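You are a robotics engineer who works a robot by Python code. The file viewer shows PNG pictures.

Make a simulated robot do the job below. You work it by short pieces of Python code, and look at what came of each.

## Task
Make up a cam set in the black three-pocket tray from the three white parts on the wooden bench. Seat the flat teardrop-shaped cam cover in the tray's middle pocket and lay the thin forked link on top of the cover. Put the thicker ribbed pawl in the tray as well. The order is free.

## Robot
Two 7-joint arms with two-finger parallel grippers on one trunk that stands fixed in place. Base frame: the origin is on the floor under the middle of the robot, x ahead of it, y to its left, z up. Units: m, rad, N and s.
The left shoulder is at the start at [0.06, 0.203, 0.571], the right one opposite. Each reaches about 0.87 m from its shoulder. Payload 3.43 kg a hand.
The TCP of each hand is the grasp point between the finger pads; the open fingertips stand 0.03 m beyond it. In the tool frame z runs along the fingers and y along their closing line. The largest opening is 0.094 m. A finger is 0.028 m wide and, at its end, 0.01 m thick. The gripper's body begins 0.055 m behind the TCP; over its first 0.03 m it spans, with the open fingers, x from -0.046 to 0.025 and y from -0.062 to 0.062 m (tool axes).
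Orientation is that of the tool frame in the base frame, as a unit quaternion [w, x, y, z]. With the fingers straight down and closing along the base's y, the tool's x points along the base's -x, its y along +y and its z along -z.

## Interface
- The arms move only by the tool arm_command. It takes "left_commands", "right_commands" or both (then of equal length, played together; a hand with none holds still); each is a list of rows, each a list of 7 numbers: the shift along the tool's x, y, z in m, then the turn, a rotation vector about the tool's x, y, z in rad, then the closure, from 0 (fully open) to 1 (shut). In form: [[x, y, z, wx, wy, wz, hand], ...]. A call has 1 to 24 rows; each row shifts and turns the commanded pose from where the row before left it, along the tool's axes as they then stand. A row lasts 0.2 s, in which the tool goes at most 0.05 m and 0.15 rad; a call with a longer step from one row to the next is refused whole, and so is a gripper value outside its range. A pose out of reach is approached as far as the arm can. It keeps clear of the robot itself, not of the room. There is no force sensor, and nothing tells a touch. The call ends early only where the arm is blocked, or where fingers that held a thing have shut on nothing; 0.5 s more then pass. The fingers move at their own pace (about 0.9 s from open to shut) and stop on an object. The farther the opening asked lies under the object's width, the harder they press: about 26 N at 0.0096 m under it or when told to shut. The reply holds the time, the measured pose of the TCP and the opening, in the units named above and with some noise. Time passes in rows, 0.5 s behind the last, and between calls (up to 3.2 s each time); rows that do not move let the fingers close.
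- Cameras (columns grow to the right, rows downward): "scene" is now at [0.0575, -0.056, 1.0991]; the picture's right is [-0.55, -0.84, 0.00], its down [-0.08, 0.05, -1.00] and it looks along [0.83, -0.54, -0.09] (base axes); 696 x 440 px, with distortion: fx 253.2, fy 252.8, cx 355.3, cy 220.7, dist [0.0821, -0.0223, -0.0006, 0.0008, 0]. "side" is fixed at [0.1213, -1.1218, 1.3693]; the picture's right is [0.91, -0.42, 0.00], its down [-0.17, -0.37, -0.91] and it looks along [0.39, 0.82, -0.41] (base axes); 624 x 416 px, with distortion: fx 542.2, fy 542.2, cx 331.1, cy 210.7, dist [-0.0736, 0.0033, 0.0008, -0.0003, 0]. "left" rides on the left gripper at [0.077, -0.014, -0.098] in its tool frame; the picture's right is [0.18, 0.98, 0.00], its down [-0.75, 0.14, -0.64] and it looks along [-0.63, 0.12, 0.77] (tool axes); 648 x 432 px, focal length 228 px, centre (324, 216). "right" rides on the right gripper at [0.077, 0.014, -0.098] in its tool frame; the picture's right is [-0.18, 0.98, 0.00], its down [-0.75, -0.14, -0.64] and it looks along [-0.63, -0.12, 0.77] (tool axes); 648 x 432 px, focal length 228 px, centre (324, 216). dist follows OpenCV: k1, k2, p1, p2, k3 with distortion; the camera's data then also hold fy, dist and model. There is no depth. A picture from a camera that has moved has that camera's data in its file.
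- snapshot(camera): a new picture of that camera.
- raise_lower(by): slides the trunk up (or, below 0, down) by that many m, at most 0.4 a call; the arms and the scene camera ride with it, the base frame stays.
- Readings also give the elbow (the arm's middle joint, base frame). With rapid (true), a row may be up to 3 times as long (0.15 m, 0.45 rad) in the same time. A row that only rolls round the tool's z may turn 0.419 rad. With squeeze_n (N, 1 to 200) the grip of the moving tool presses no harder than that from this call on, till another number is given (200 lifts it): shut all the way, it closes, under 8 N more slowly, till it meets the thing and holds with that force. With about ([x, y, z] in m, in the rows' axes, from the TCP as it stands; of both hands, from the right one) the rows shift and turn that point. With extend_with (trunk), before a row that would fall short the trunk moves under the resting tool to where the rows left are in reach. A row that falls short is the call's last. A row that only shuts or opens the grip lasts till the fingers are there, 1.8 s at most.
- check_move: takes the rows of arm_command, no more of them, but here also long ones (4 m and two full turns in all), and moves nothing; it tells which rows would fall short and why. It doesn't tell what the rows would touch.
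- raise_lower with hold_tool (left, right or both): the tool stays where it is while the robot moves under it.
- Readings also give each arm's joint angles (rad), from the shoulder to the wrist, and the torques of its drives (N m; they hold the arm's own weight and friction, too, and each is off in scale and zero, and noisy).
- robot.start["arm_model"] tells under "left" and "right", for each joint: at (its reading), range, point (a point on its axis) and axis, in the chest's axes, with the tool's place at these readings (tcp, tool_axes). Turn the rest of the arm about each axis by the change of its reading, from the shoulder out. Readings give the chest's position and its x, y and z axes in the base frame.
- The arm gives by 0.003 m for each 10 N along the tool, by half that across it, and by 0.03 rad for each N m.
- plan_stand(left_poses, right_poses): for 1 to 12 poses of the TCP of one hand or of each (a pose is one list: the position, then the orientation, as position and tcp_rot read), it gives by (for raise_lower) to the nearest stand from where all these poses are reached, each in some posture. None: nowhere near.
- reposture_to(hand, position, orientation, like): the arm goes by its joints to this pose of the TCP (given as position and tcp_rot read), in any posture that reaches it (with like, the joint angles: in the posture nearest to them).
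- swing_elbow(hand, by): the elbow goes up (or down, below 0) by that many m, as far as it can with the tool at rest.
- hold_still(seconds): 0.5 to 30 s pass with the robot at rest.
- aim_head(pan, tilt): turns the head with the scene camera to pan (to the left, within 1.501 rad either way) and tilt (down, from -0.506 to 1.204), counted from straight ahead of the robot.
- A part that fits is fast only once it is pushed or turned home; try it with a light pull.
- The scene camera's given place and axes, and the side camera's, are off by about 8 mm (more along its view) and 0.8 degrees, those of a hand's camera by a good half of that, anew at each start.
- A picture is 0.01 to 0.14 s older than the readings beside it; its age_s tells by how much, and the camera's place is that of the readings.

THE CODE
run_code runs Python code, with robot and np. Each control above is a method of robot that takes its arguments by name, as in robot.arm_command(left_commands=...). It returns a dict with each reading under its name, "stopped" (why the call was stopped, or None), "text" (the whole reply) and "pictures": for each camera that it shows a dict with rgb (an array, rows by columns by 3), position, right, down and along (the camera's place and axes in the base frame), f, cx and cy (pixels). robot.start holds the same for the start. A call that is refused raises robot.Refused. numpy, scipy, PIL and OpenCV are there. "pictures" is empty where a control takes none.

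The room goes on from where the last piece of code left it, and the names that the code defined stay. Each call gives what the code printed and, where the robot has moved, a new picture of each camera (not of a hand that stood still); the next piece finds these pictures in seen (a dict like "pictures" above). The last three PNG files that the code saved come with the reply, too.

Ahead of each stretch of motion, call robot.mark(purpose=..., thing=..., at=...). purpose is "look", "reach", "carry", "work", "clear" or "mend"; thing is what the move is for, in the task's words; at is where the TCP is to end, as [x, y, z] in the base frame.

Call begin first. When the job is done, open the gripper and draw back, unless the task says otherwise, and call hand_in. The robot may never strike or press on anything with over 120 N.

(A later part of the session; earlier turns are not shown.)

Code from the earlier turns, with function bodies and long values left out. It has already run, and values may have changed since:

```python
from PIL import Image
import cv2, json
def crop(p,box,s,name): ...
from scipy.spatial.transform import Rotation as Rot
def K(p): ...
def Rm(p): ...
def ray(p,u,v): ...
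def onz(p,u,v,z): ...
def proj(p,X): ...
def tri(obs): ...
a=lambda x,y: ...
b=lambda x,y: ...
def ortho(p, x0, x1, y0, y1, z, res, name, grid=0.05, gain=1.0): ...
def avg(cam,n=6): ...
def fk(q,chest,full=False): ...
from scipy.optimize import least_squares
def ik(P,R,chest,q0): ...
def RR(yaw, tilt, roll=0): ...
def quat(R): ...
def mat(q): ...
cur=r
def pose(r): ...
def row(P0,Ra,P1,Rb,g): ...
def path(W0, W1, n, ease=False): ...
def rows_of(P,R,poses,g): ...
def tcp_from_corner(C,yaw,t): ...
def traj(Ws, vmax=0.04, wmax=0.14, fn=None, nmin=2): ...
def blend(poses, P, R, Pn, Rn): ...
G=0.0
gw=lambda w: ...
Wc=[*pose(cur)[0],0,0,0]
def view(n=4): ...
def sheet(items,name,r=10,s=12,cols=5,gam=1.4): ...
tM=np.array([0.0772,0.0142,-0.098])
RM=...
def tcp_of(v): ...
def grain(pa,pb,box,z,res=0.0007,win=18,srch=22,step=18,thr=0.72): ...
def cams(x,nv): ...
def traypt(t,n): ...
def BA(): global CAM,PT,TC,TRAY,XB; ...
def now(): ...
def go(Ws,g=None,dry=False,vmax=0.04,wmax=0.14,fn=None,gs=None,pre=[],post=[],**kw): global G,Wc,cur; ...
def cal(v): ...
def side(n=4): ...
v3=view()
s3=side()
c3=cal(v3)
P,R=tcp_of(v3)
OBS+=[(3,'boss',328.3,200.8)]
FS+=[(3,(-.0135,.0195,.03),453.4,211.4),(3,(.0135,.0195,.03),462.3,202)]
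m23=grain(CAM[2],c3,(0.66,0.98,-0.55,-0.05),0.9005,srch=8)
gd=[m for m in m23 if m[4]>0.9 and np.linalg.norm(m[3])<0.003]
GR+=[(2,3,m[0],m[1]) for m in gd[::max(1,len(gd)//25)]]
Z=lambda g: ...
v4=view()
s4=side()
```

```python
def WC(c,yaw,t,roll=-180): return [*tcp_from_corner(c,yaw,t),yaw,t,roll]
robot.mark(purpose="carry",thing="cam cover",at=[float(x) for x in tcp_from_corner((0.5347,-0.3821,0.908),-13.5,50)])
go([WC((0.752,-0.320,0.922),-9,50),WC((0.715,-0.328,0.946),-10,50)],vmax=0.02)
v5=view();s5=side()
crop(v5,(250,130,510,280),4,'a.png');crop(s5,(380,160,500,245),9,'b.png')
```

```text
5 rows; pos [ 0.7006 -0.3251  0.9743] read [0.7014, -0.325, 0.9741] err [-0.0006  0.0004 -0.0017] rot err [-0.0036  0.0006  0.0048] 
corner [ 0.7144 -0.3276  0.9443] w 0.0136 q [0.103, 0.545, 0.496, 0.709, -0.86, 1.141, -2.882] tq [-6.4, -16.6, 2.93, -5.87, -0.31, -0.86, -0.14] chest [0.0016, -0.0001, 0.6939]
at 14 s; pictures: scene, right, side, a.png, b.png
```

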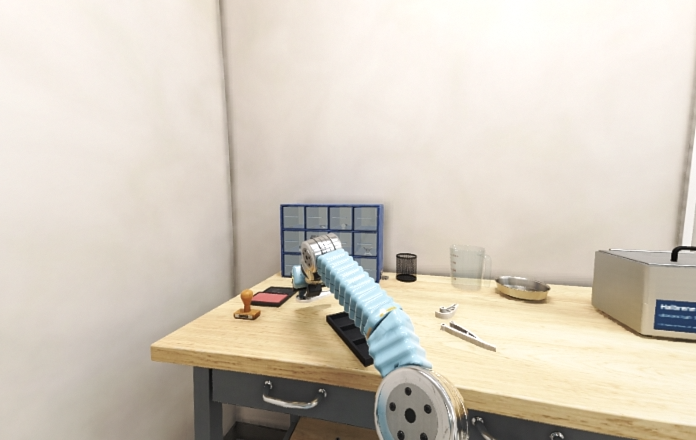

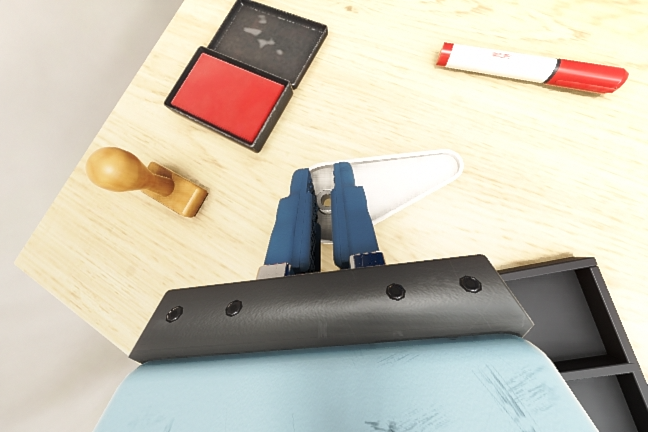

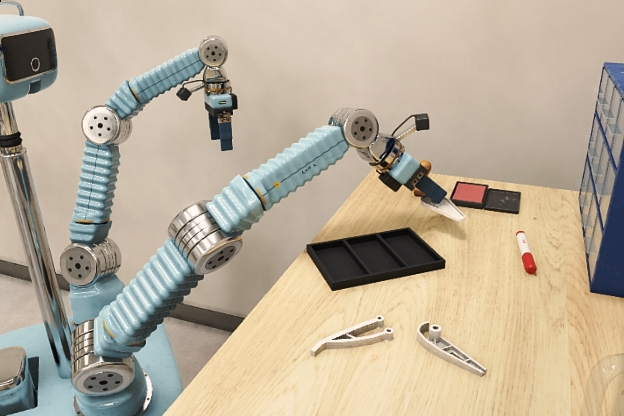

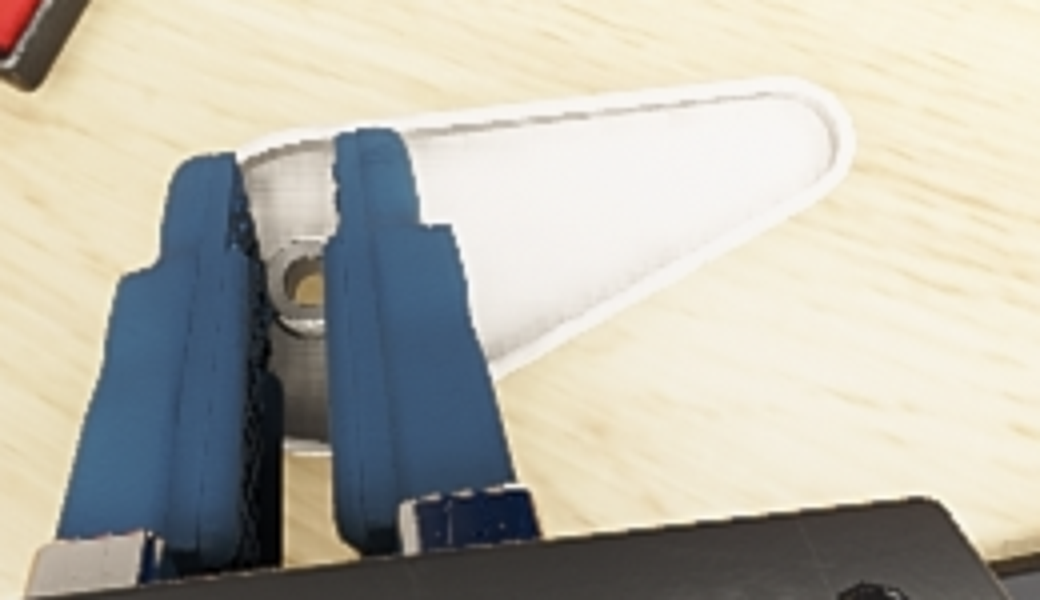

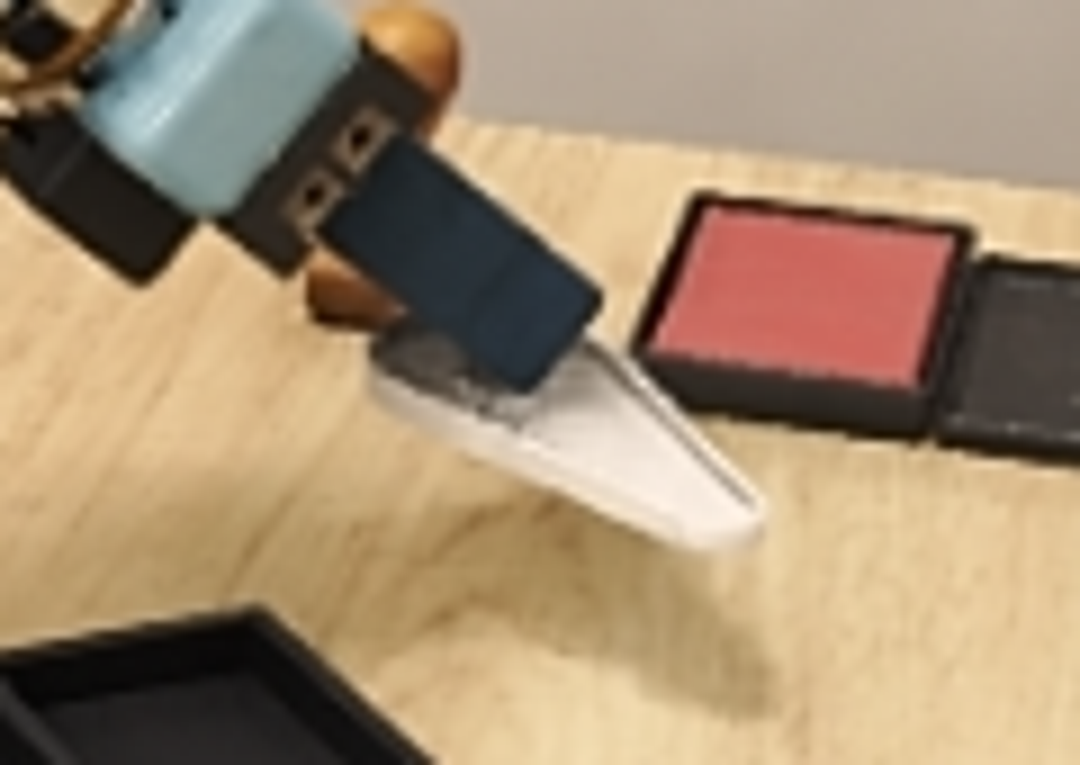

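```python
go([WC((0.58,-0.370,0.944),-13,50),WC((0.535,-0.3821,0.927),-13.6,50)],vmax=0.035)
v6=view();s6=side();c6=cal(v6)
crop(v6,(230,90,540,290),4,'a.png');crop(s6,(290,190,460,300),7,'b.png')
```

```text
7 rows; pos [ 0.5199 -0.3793  0.9568] read [0.5222, -0.3779, 0.9577] err [-0.0016 -0.0005 -0.0002] rot err [ 0.0064 -0.0001 -0.0079] 
corner [ 0.5334 -0.3825  0.9268] w 0.0136 q [0.433, -0.126, 0.391, 1.567, -0.475, 0.81, -2.911] tq [-3.04, -9.15, 2.93, -7.9, -0.33, -0.88, -0.04] chest [0.0013, -0.0014, 0.6947]
at 16 s; pictures: scene, right, side, a.png, b.png
```

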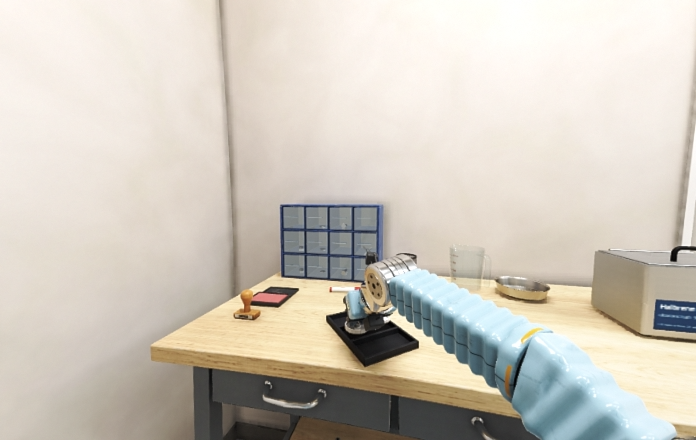

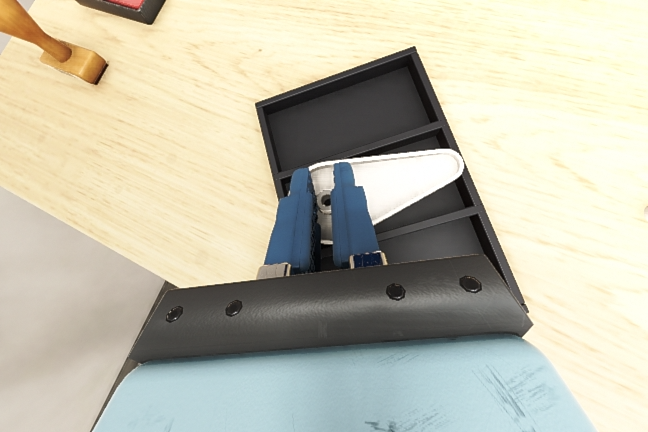

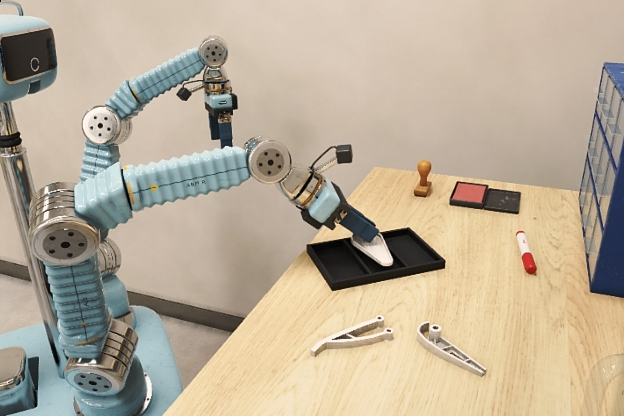

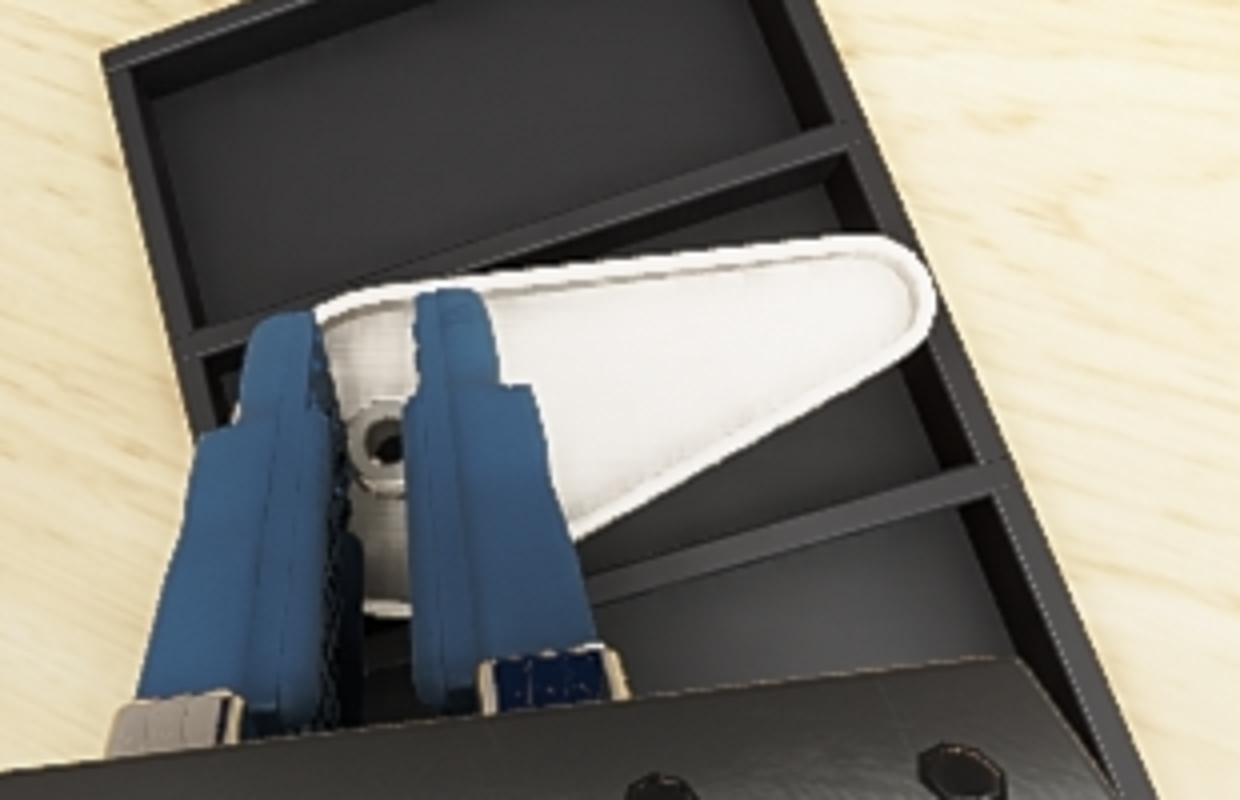

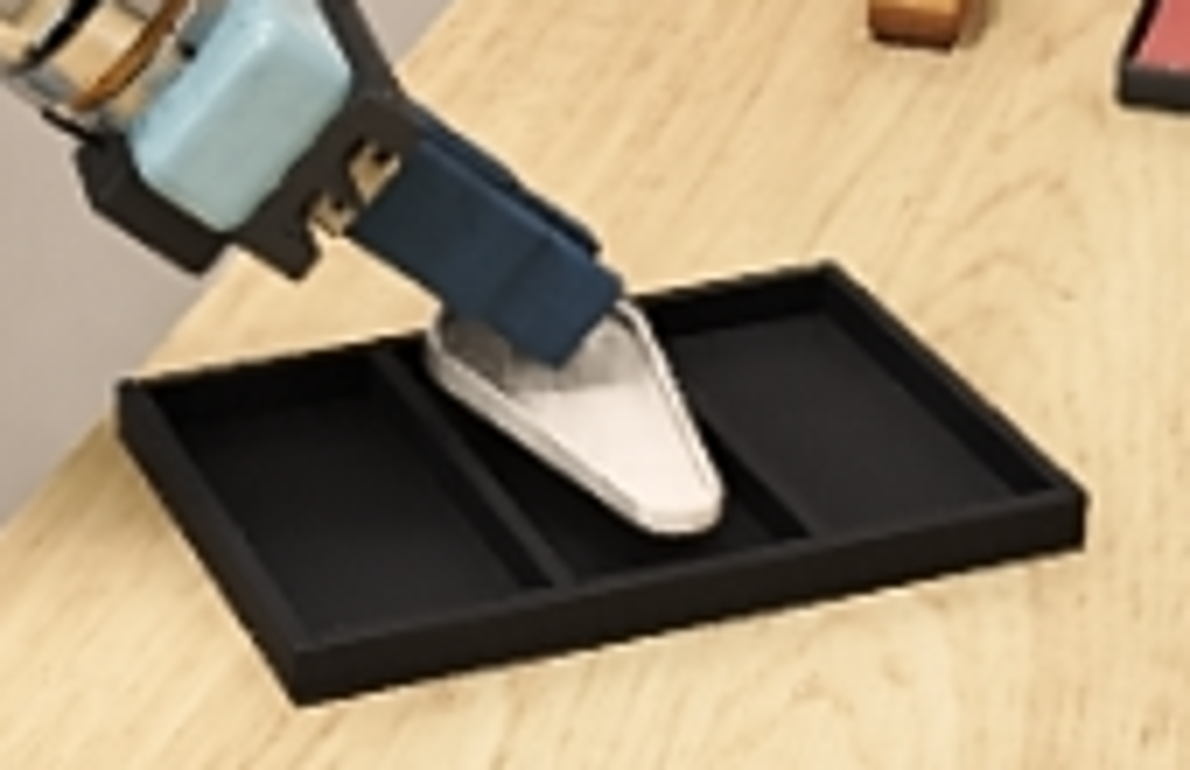

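```python
q=lambda x,y:(230+x/4-.5,90+y/4-.5)
OBS+=[(6,'B',*q(100,54)),(6,'C',414.5,45.8),(6,(0,1,1),*q(200,358)),(6,(0,1,-1),*q(847,146)),(6,(0,-1,-1),*q(978,463)),(6,(1,-1,-1),*q(836,123)),(6,(-1,1,-1),*q(992,495)),(5,'C',593.7,257),(4,'boss',326.6,200.6)]
BA()
c6=CAM[6];P6,R6=TC[6];P4,R4=TC[4]
# cover outline in the tool frame from the grasp view
def cover_outline(b,hd,z):
    d=np.array([np.cos(hd),np.sin(hd)]);r1,r2,L=.0278,.0105,.0795;ph=np.arccos((r1-r2)/L)
    A=[b[:2]+r1*np.array([np.cos(t),np.sin(t)]) for t in hd+np.linspace(ph,2*np.pi-ph,30)]+[b[:2]+L*d+r2*np.array([np.cos(t),np.sin(t)]) for t in hd+np.linspace(-ph,ph,12)]
    return np.c_[A,np.full(len(A),z)]
O=cover_outline(PT['boss'],np.radians(-90.8),TRAY[6]+.007)
Ot=(O-P4)@R4;bt=(PT['boss']-P4)@R4
def overlay(p,box,s,polys,name,gam=1.0):
    im=cv2.resize(p['rgb'][box[1]:box[3],box[0]:box[2]],None,fx=s,fy=s,interpolation=cv2.INTER_CUBIC);im=(255*(im/255.)**(1/gam)).astype('u1')
    for X in polys:
        uv=(proj(p,X)-box[:2]+.5)*s;cv2.polylines(im,[uv.round().astype('i4')],True,(255,0,0),1)
    Image.fromarray(im).save(name)
pk=lambda k:np.array([traypt(TRAY,(k,sx,sy)) for sx,sy in((1,1),(1,-1),(-1,-1),(-1,1))])
O6=Ot@R6.T+P6
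overlay(c6,(230,30,540,290),4,[O6,pk(0),pk(1),pk(1)-[0,0,.0115]],'a.png',1.3)
overlay(dict(CAM['s'],rgb=s6['rgb']),(290,190,460,300),7,[O6,pk(0),pk(1),pk(1)-[0,0,.0115]],'b.png',1.3)
ex=np.array([np.cos(TRAY[2]),np.sin(TRAY[2]),0]);ey=np.array([-ex[1],ex[0],0]);tc=np.array([*TRAY[:2],0])
print('x range',((O6-tc)@ex).min(),((O6-tc)@ex).max(),'y range',((O6-tc)@ey).min(),((O6-tc)@ey).max(),'tip x',((O6[35:37]-tc)@ex).mean(),'z',O6[:,2].min(),O6[:,2].max())
```

```text
6 (0, 1, -1) [-0.03  0.84]
6 (-1, 1, -1) [-0.28 -0.74]
cost 25.92139108255252 313 hand [-0.0013 -0.0026  0.0011 -0.0026  0.005  -0.0024] side [ 0.0034  0.0029 -0.0092 -0.0025 -0.0062  0.0034]
[[-0.0003  0.     -0.0001  0.0001  0.0001 -0.0001]
 [ 0.0012 -0.001   0.0004  0.0005 -0.0001 -0.0006]
 [ 0.0004  0.0007 -0.0004 -0.0006  0.0005 -0.0005]
 [-0.0004  0.0003  0.0002  0.0006 -0.0006  0.0002]
 [-0.0002 -0.     -0.     -0.      0.     -0.    ]
 [-0.0003 -0.0003  0.0004 -0.0008  0.0005 -0.0003]
 [ 0.      0.0002 -0.0004  0.0005 -0.0001  0.0003]]
tray [ 0.532  -0.4129 -0.0909  0.2032  0.1359  0.9148  0.9     0.0053] [0.0006 0.0005 0.0027 0.0006 0.0006 0.0009 0.0009 0.0002] finger [-0.0001  0.001   0.0001]
{'boss': array([ 0.76  , -0.3189,  0.9116]), 'bench': array([0.765 , 0.006 , 0.9001]), 'pr': array([ 0.7982, -0.2752,  0.9124]), 'pr2': array([ 0.8664, -0.2058,  0.9148]), 'pb': array([ 0.7927, -0.275 ,  0.9001])} [0.0008 0.0004 0.0011]
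x range -0.029711313360668793 0.025866745860227823 y range -0.058783703963062504 0.05889448744388174 tip x -0.002419308508064293 z 0.9274387857607257 0.9284563701610191
at 16 s; pictures: a.png, b.png
```

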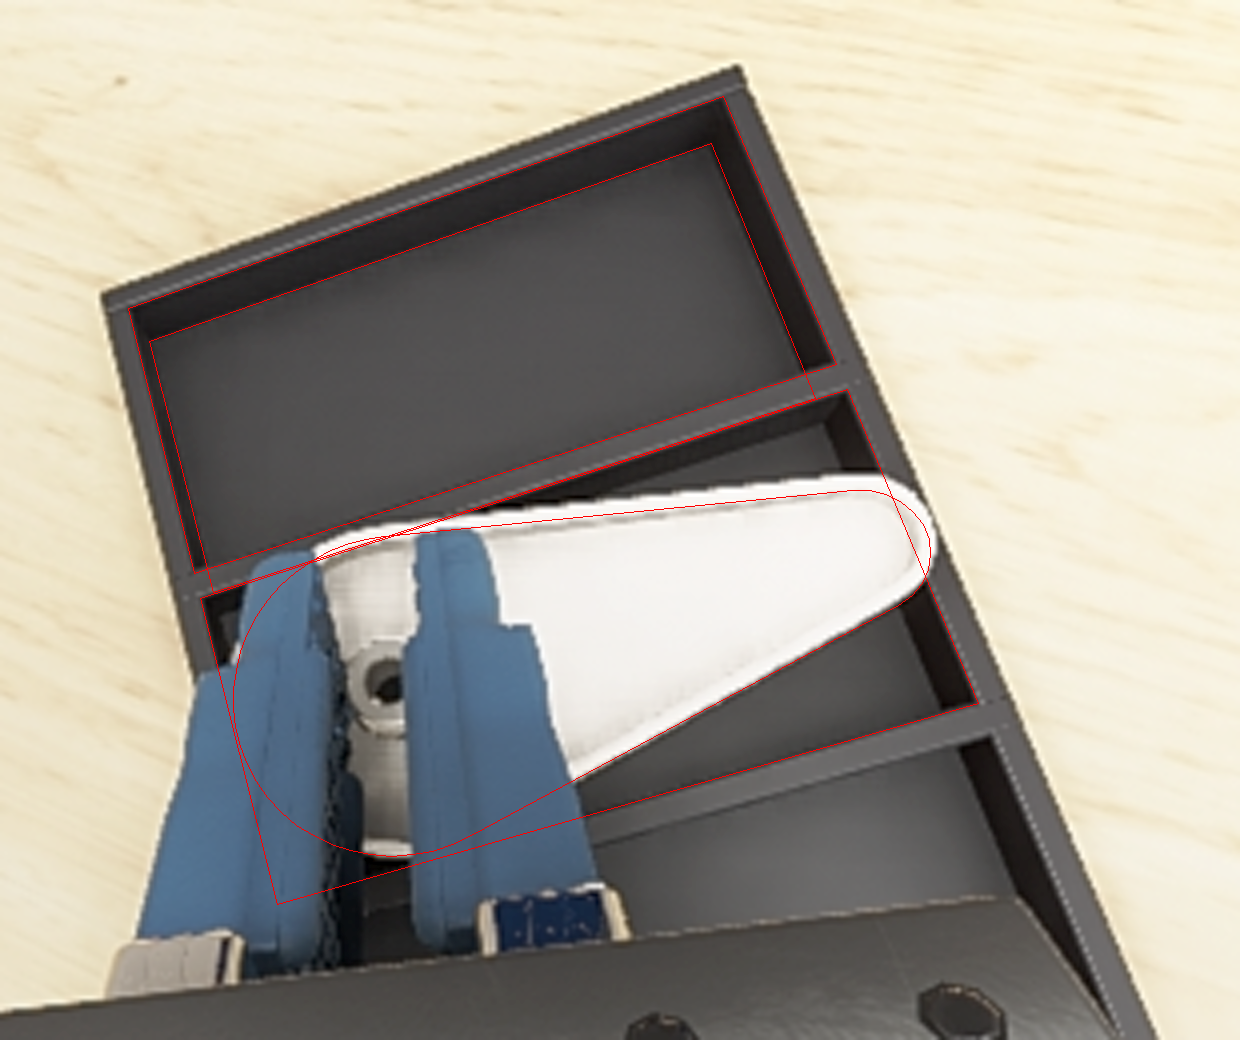

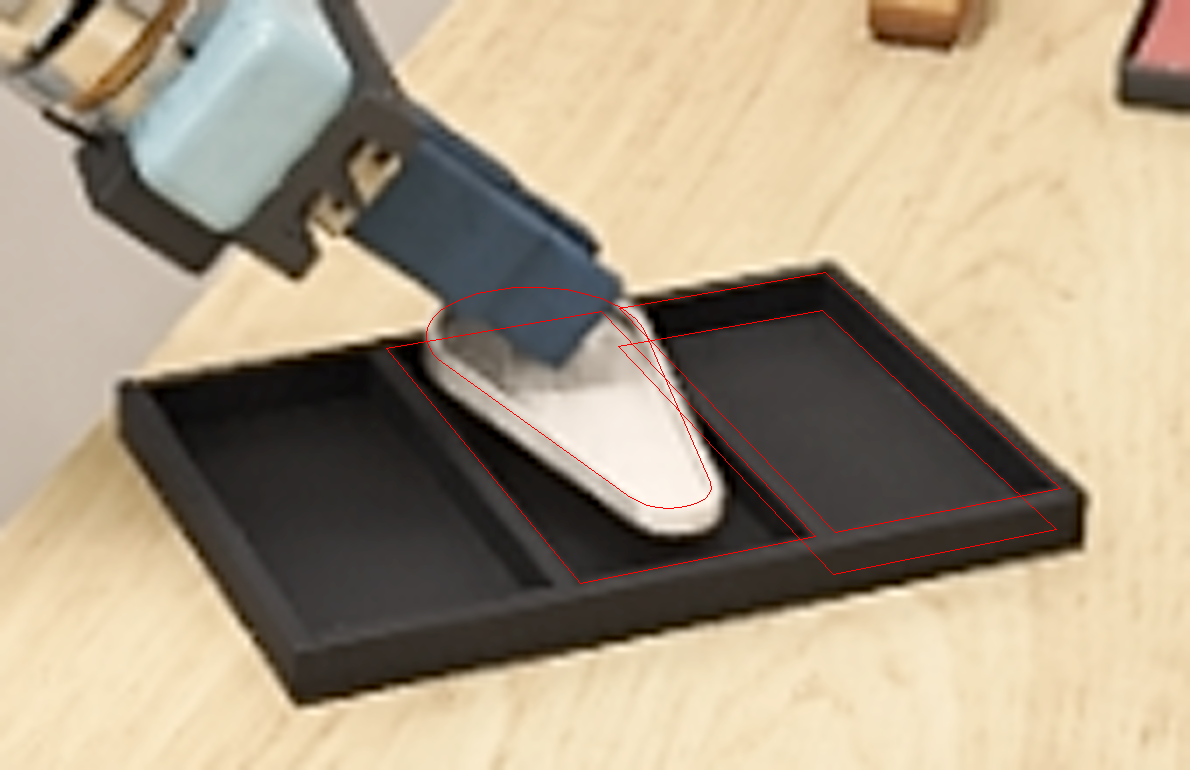

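```python
go([WC((0.5345,-0.3824,0.9212),-13.9,50)],vmax=0.008)
v7=view();s7=side();c7=cal(v7);P7,R7=tcp_of(v7)
def cover_outline(b,hd,z,r1=.029,r2=.0115,L=.0795):
    d=np.array([np.cos(hd),np.sin(hd)]);ph=np.arccos((r1-r2)/L)
    A=[b[:2]+r1*np.array([np.cos(t),np.sin(t)]) for t in hd+np.linspace(ph,2*np.pi-ph,30)]+[b[:2]+L*d+r2*np.array([np.cos(t),np.sin(t)]) for t in hd+np.linspace(-ph,ph,12)]
    return np.c_[A,np.full(len(A),z)]
Ot=(cover_outline(PT['boss']+[.001,0,0],np.radians(-90.6),TRAY[6]+.007)-P4)@R4
O7=Ot@R7.T+P7
overlay(c7,(260,110,500,270),5,[O7,pk(0)],'a.png',1.3)
overlay(s7,(290,190,460,300),7,[O7,pk(0)],'b.png',1.3)
print('x range',((O7-tc)@ex).min(),((O7-tc)@ex).max(),'y range',((O7-tc)@ey).min(),((O7-tc)@ey).max(),O7[:,2].min(),O7[:,2].max())
```

```text
STOP stopped in row 2 (right hand): the held thing left the tool; the commanded pose is now the measured one
2 rows; pos [ 0.5216 -0.3782  0.9515] read [0.523, -0.3772, 0.952] err [0.0007 0.0008 0.0003] rot err [-0.0038 -0.0009 -0.0017] 
corner [ 0.5352 -0.3817  0.9215] w 0.0 q [0.433, -0.124, 0.393, 1.587, -0.492, 0.792, -2.901] tq [-2.7, -9.5, 2.45, -7.59, -0.3, -0.98, -0.08] chest [0.0014, -0.0014, 0.6947]
x range -0.028192206346732814 0.02978908758079554 y range -0.05898640136773244 0.060875625498513115 0.9232653492030513 0.9235069224990138
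at 17 s; pictures: scene, right, side, a.png, b.png
```

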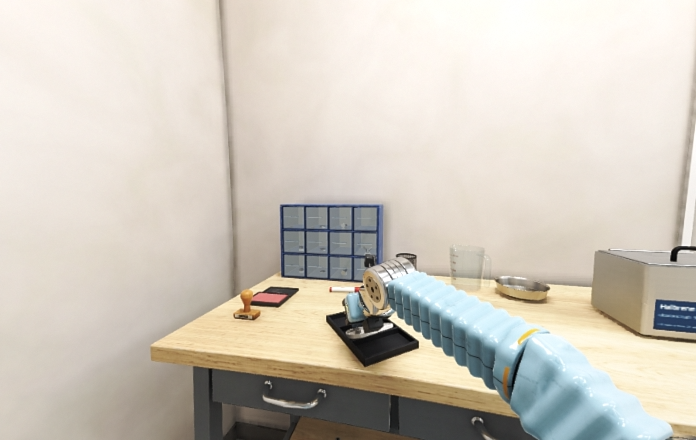

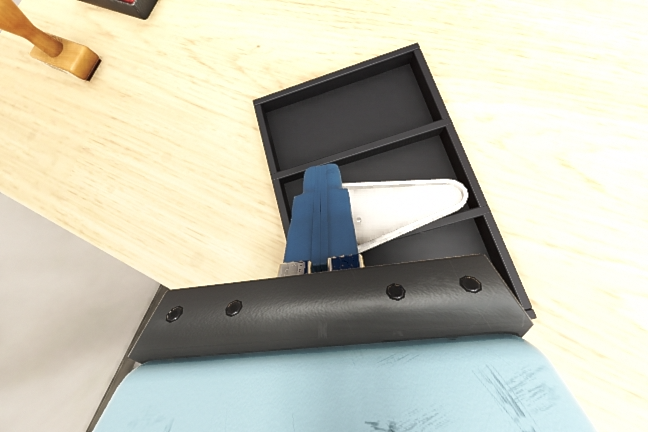

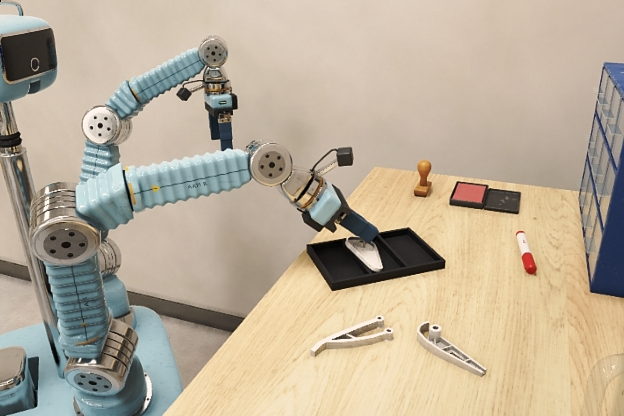

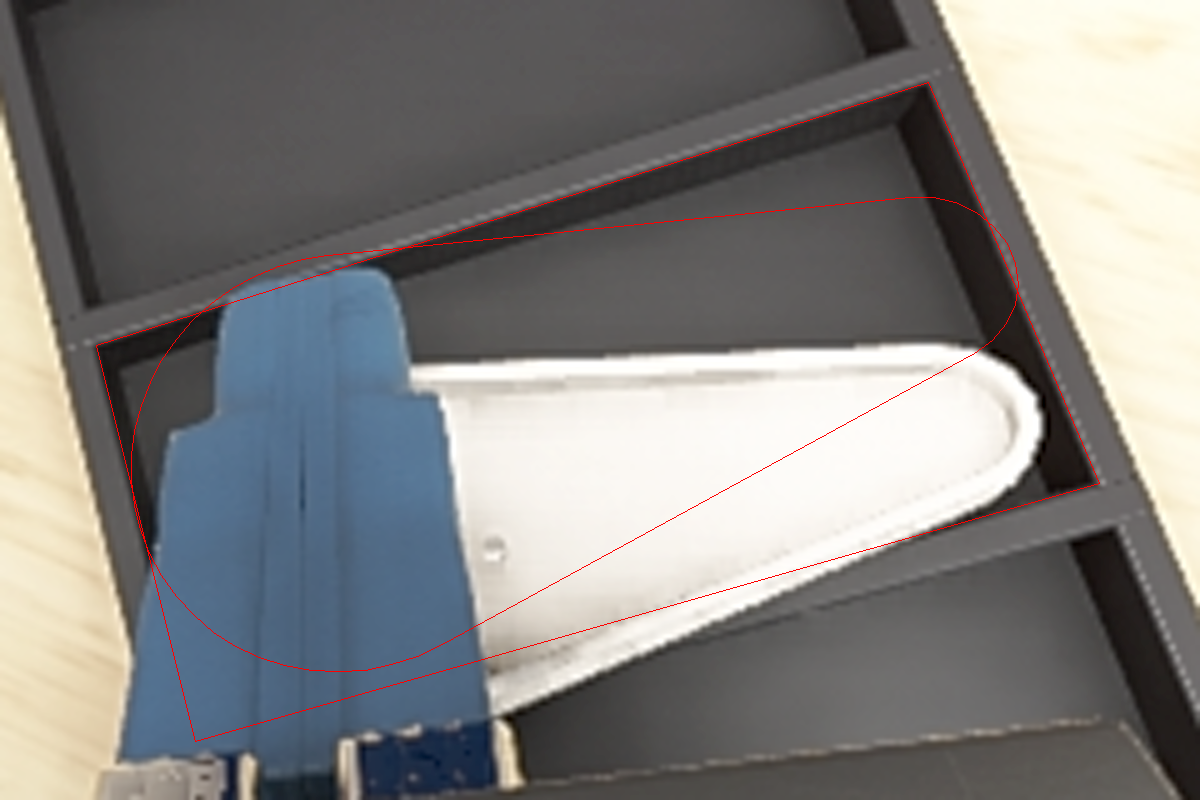

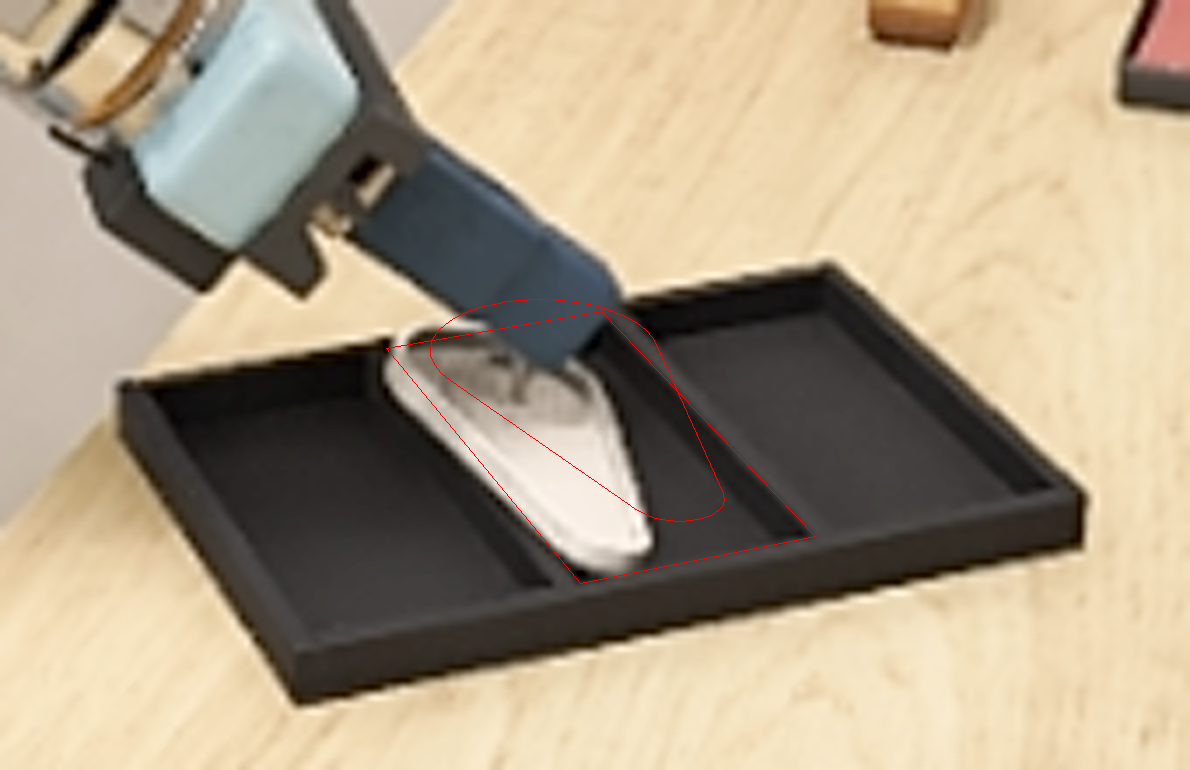

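```python
M0=cover_outline(np.zeros(3),-np.pi/2,0.007)
def dense(M,n=12): 
    M=np.vstack([M,M[:1]]);s=np.r_[0,np.cumsum(np.linalg.norm(np.diff(M,axis=0),axis=1))];u=np.linspace(0,s[-1],1200);return np.stack([np.interp(u,s,M[:,k]) for k in range(3)],1)
MD=dense(M0)
qh=lambda x,y:(260+x/5-.5,110+y/5-.5);qs=lambda x,y:(290+x/7-.5,190+y/7-.5)
hp=np.array([qh(*p) for p in [(430,366),(650,355),(900,345),(985,355),(1035,400),(1040,445),(1005,490),(800,582),(600,668),(510,705)]])
sp=np.array([qs(*p) for p in [(395,343),(420,327),(470,320),(600,387),(625,455),(650,525)]])
sb=np.array([qs(*p) for p in [(390,388),(450,450),(520,517),(600,571),(635,567)]])
def cp(x,M): return M@Rot.from_rotvec(x[3:]).as_matrix().T+x[:3]
def f(x):
    r=[]
    for p,pts,M in((c7,hp,MD),(s7,sp,MD),(s7,sb,MD-[0,0,.007])):
        uv=proj(p,cp(x,M));r+=list(np.linalg.norm(uv[None]-pts[:,None],axis=2).min(1))
    r.append((cp(x,MD-[0,0,.007])[:,2].min()-0.9033)/.0005);return r
s=least_squares(f,[.524,-.381,.91,0,.25,-.17],x_scale=[.001]*3+[.02]*3);xc=s.x;print(xc,s.fun.round(1))
Oc=cp(xc,M0)
overlay(c7,(260,110,500,270),4,[Oc,pk(0)],'a.png',1.3)
overlay(s7,(320,215,420,285),10,[Oc,cp(xc,M0-[0,0,.007]),pk(0)],'b.png',1.3)
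T=np.stack([(Oc-tc)@ex,(Oc-tc)@ey,Oc[:,2]],1);print(T[::2]);print('boss top',cp(xc,np.array([[0,0,.0116]])))
crop(avg('scene',4),(320,295,425,370),9,'c.png')
```

```text
[ 0.5224 -0.3785  0.9108  0.0054  0.2578 -0.1716] [0.1 0.4 0.4 0.1 0.2 0.4 0.2 0.6 0.4 0.  0.7 0.  1.1 0.2 0.1 0.4 0.5 0.1
 0.  0.1 0.3 0.3]
[[ 0.0158  0.0248  0.9105]
 [ 0.0171  0.0318  0.9102]
 [ 0.0166  0.039   0.9104]
 [ 0.0145  0.0458  0.911 ]
 [ 0.0108  0.0518  0.912 ]
 [ 0.0058  0.0567  0.9133]
 [-0.0002  0.0603  0.9149]
 [-0.0069  0.0622  0.9167]
 [-0.0138  0.0623  0.9185]
 [-0.0206  0.0607  0.9203]
 [-0.0267  0.0574  0.9219]
 [-0.0319  0.0527  0.9232]
 [-0.0358  0.0468  0.9242]
 [-0.0382  0.0401  0.9248]
 [-0.039   0.0329  0.925 ]
 [-0.0283 -0.0474  0.9218]
 [-0.0262 -0.0526  0.9213]
 [-0.0221 -0.0562  0.9202]
 [-0.0168 -0.0573  0.9188]
 [-0.0116 -0.0557  0.9174]
 [-0.0078 -0.0518  0.9164]]
boss top [[ 0.5254 -0.3788  0.9221]]
at 17 s; pictures: a.png, b.png, c.png
```

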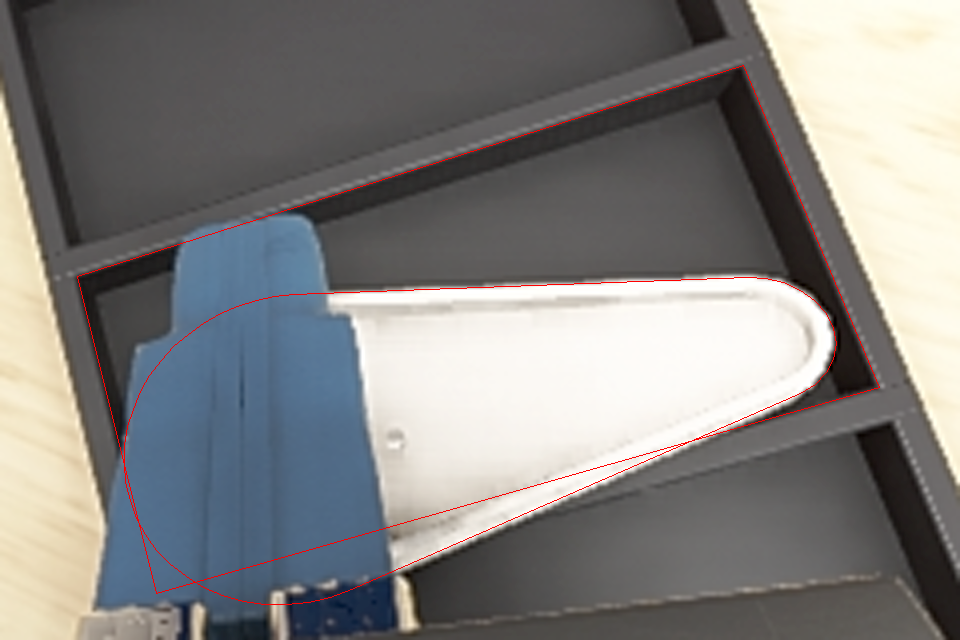

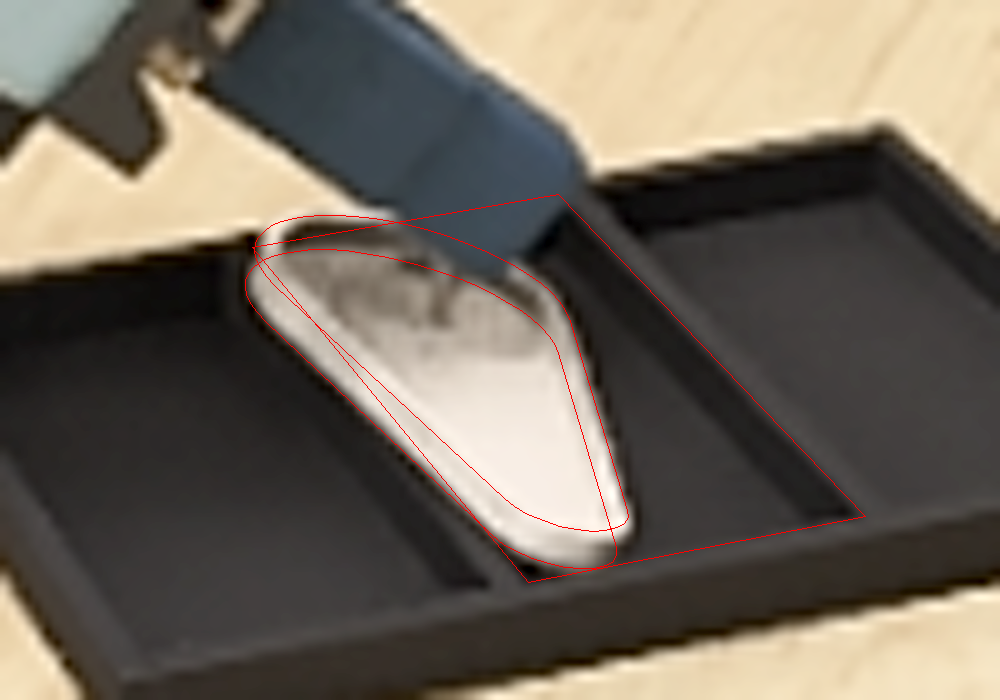

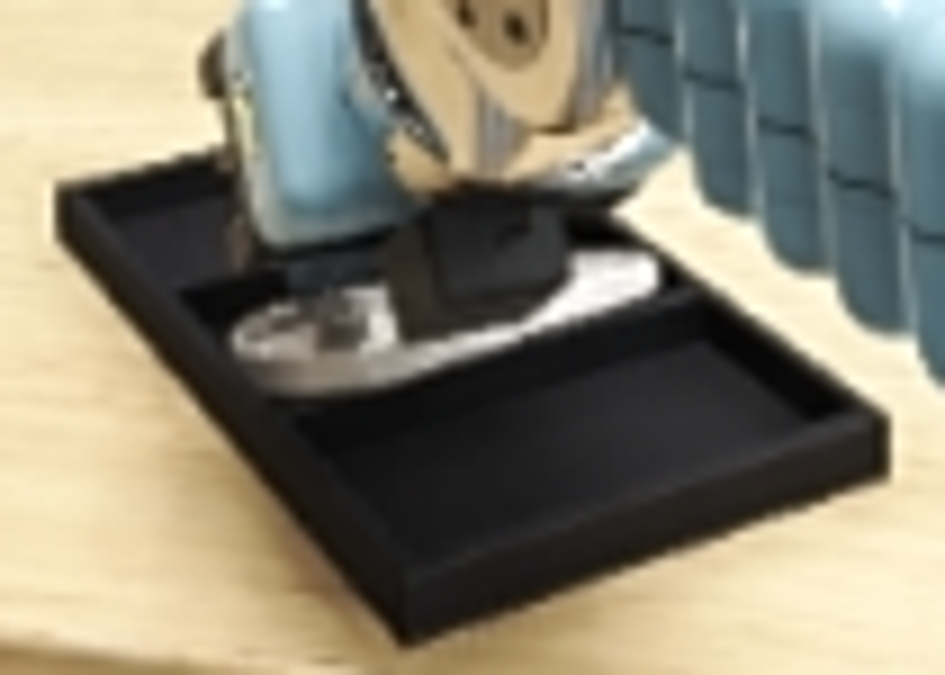

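```python
TP=lambda x,y,z:tc+ex*x+ey*y+np.array([0,0,z])
robot.mark(purpose="mend",thing="cam cover",at=[float(x) for x in WC(TP(-.0245,-.005,.9175),-13.9,50)[:3]])
go([WC(TP(-.004,.028,.931),-13.9,50),WC(TP(-.040,.0,.932),-13.9,50),WC(TP(-.050,-.004,.9175),-13.9,50)],vmax=0.018)
v8=view();s8=side();crop(s8,(300,200,420,290),9,'b.png');crop(v8,(200,90,500,290),4,'a.png')
```

```text
6 rows; pos [ 0.4687 -0.4095  0.9478] read [0.4691, -0.4088, 0.9478] err [ 0.0004 -0.0005  0.0003] rot err [-0.0012 -0.0012 -0.0018] 
corner [ 0.4823 -0.4129  0.9178] w 0.0 q [0.138, -0.26, 0.03, 1.696, -0.447, 0.789, -3.009] tq [-1.31, -6.13, 3.24, -7.51, -0.23, -0.92, -0.04] chest [0.0012, -0.0014, 0.6948]
at 18 s; pictures: scene, right, side, b.png, a.png
```

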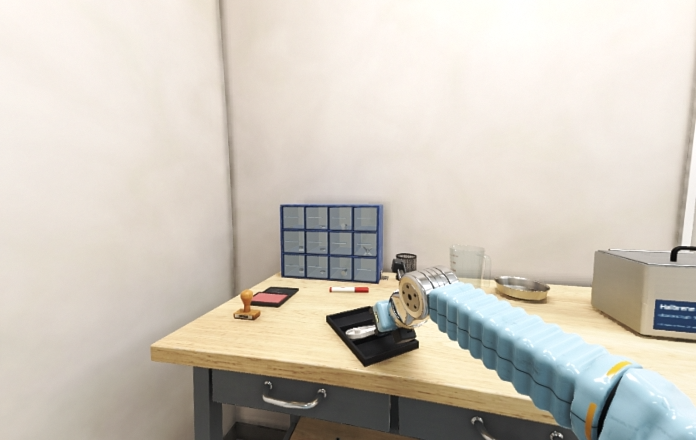

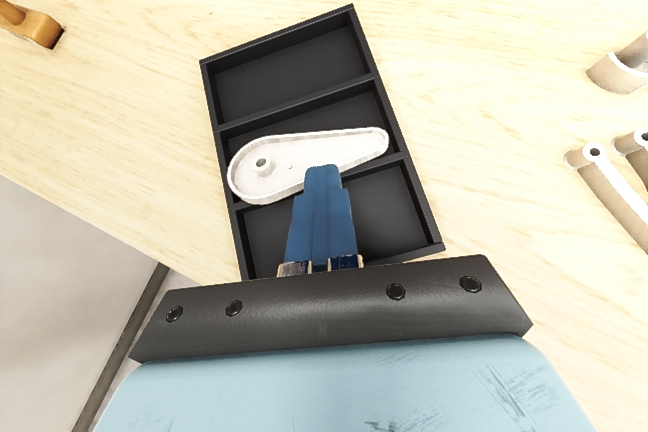

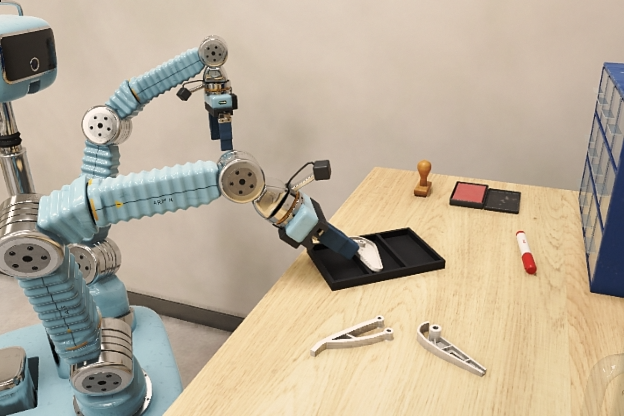

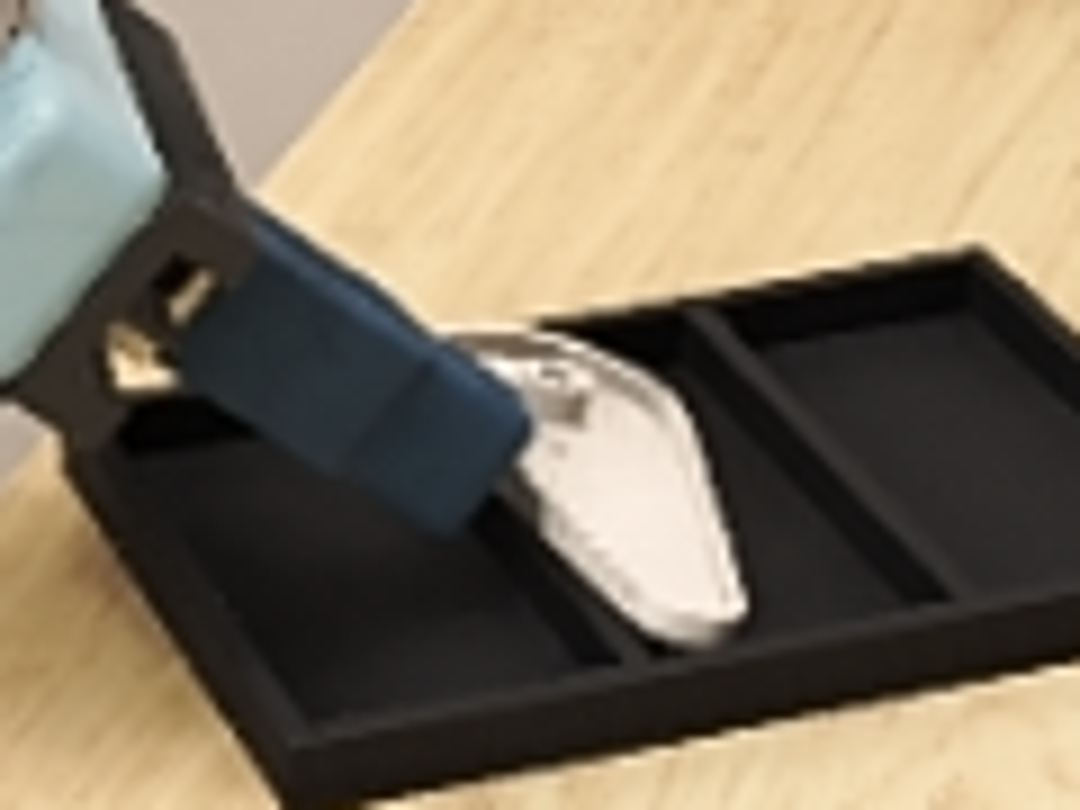

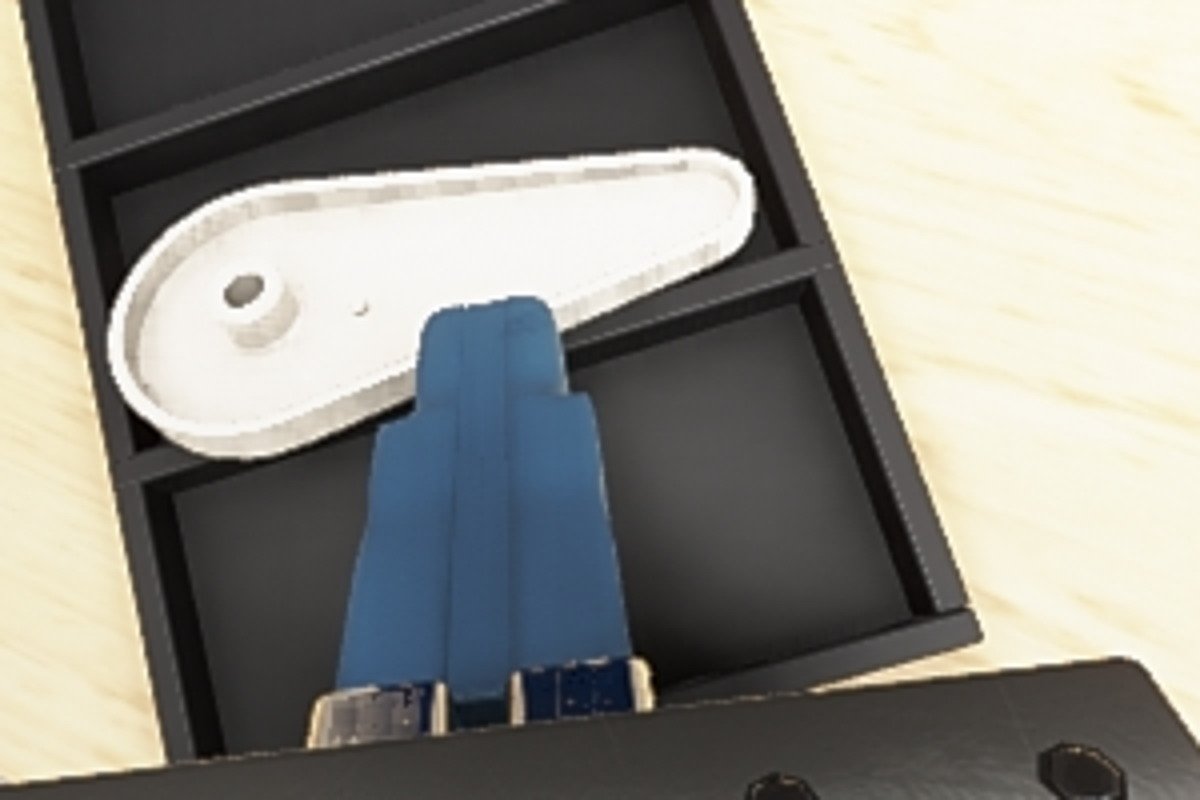

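```python
go([WC(TP(-.0245,-.005,.9174),-13.9,50)],vmax=0.004)
v9=view();s9=side();crop(s9,(300,200,420,290),9,'b.png');overlay(cal(v9),(200,70,500,270),4,[pk(0)],'a.png',1.2)
```

```text
8 rows; pos [ 0.4927 -0.4125  0.9474] read [0.4943, -0.4107, 0.9473] err [-0.0009 -0.0001 -0.    ] rot err [-0.0034  0.0017 -0.0013] 
corner [ 0.5062 -0.416   0.9174] w 0.0 q [0.138, -0.187, 0.035, 1.632, -0.457, 0.787, -2.998] tq [-2.26, -6.82, 2.74, -7.77, -0.11, -0.98, -0.11] chest [0.0013, -0.0014, 0.6948]
at 20 s; pictures: scene, right, side, b.png, a.png
```

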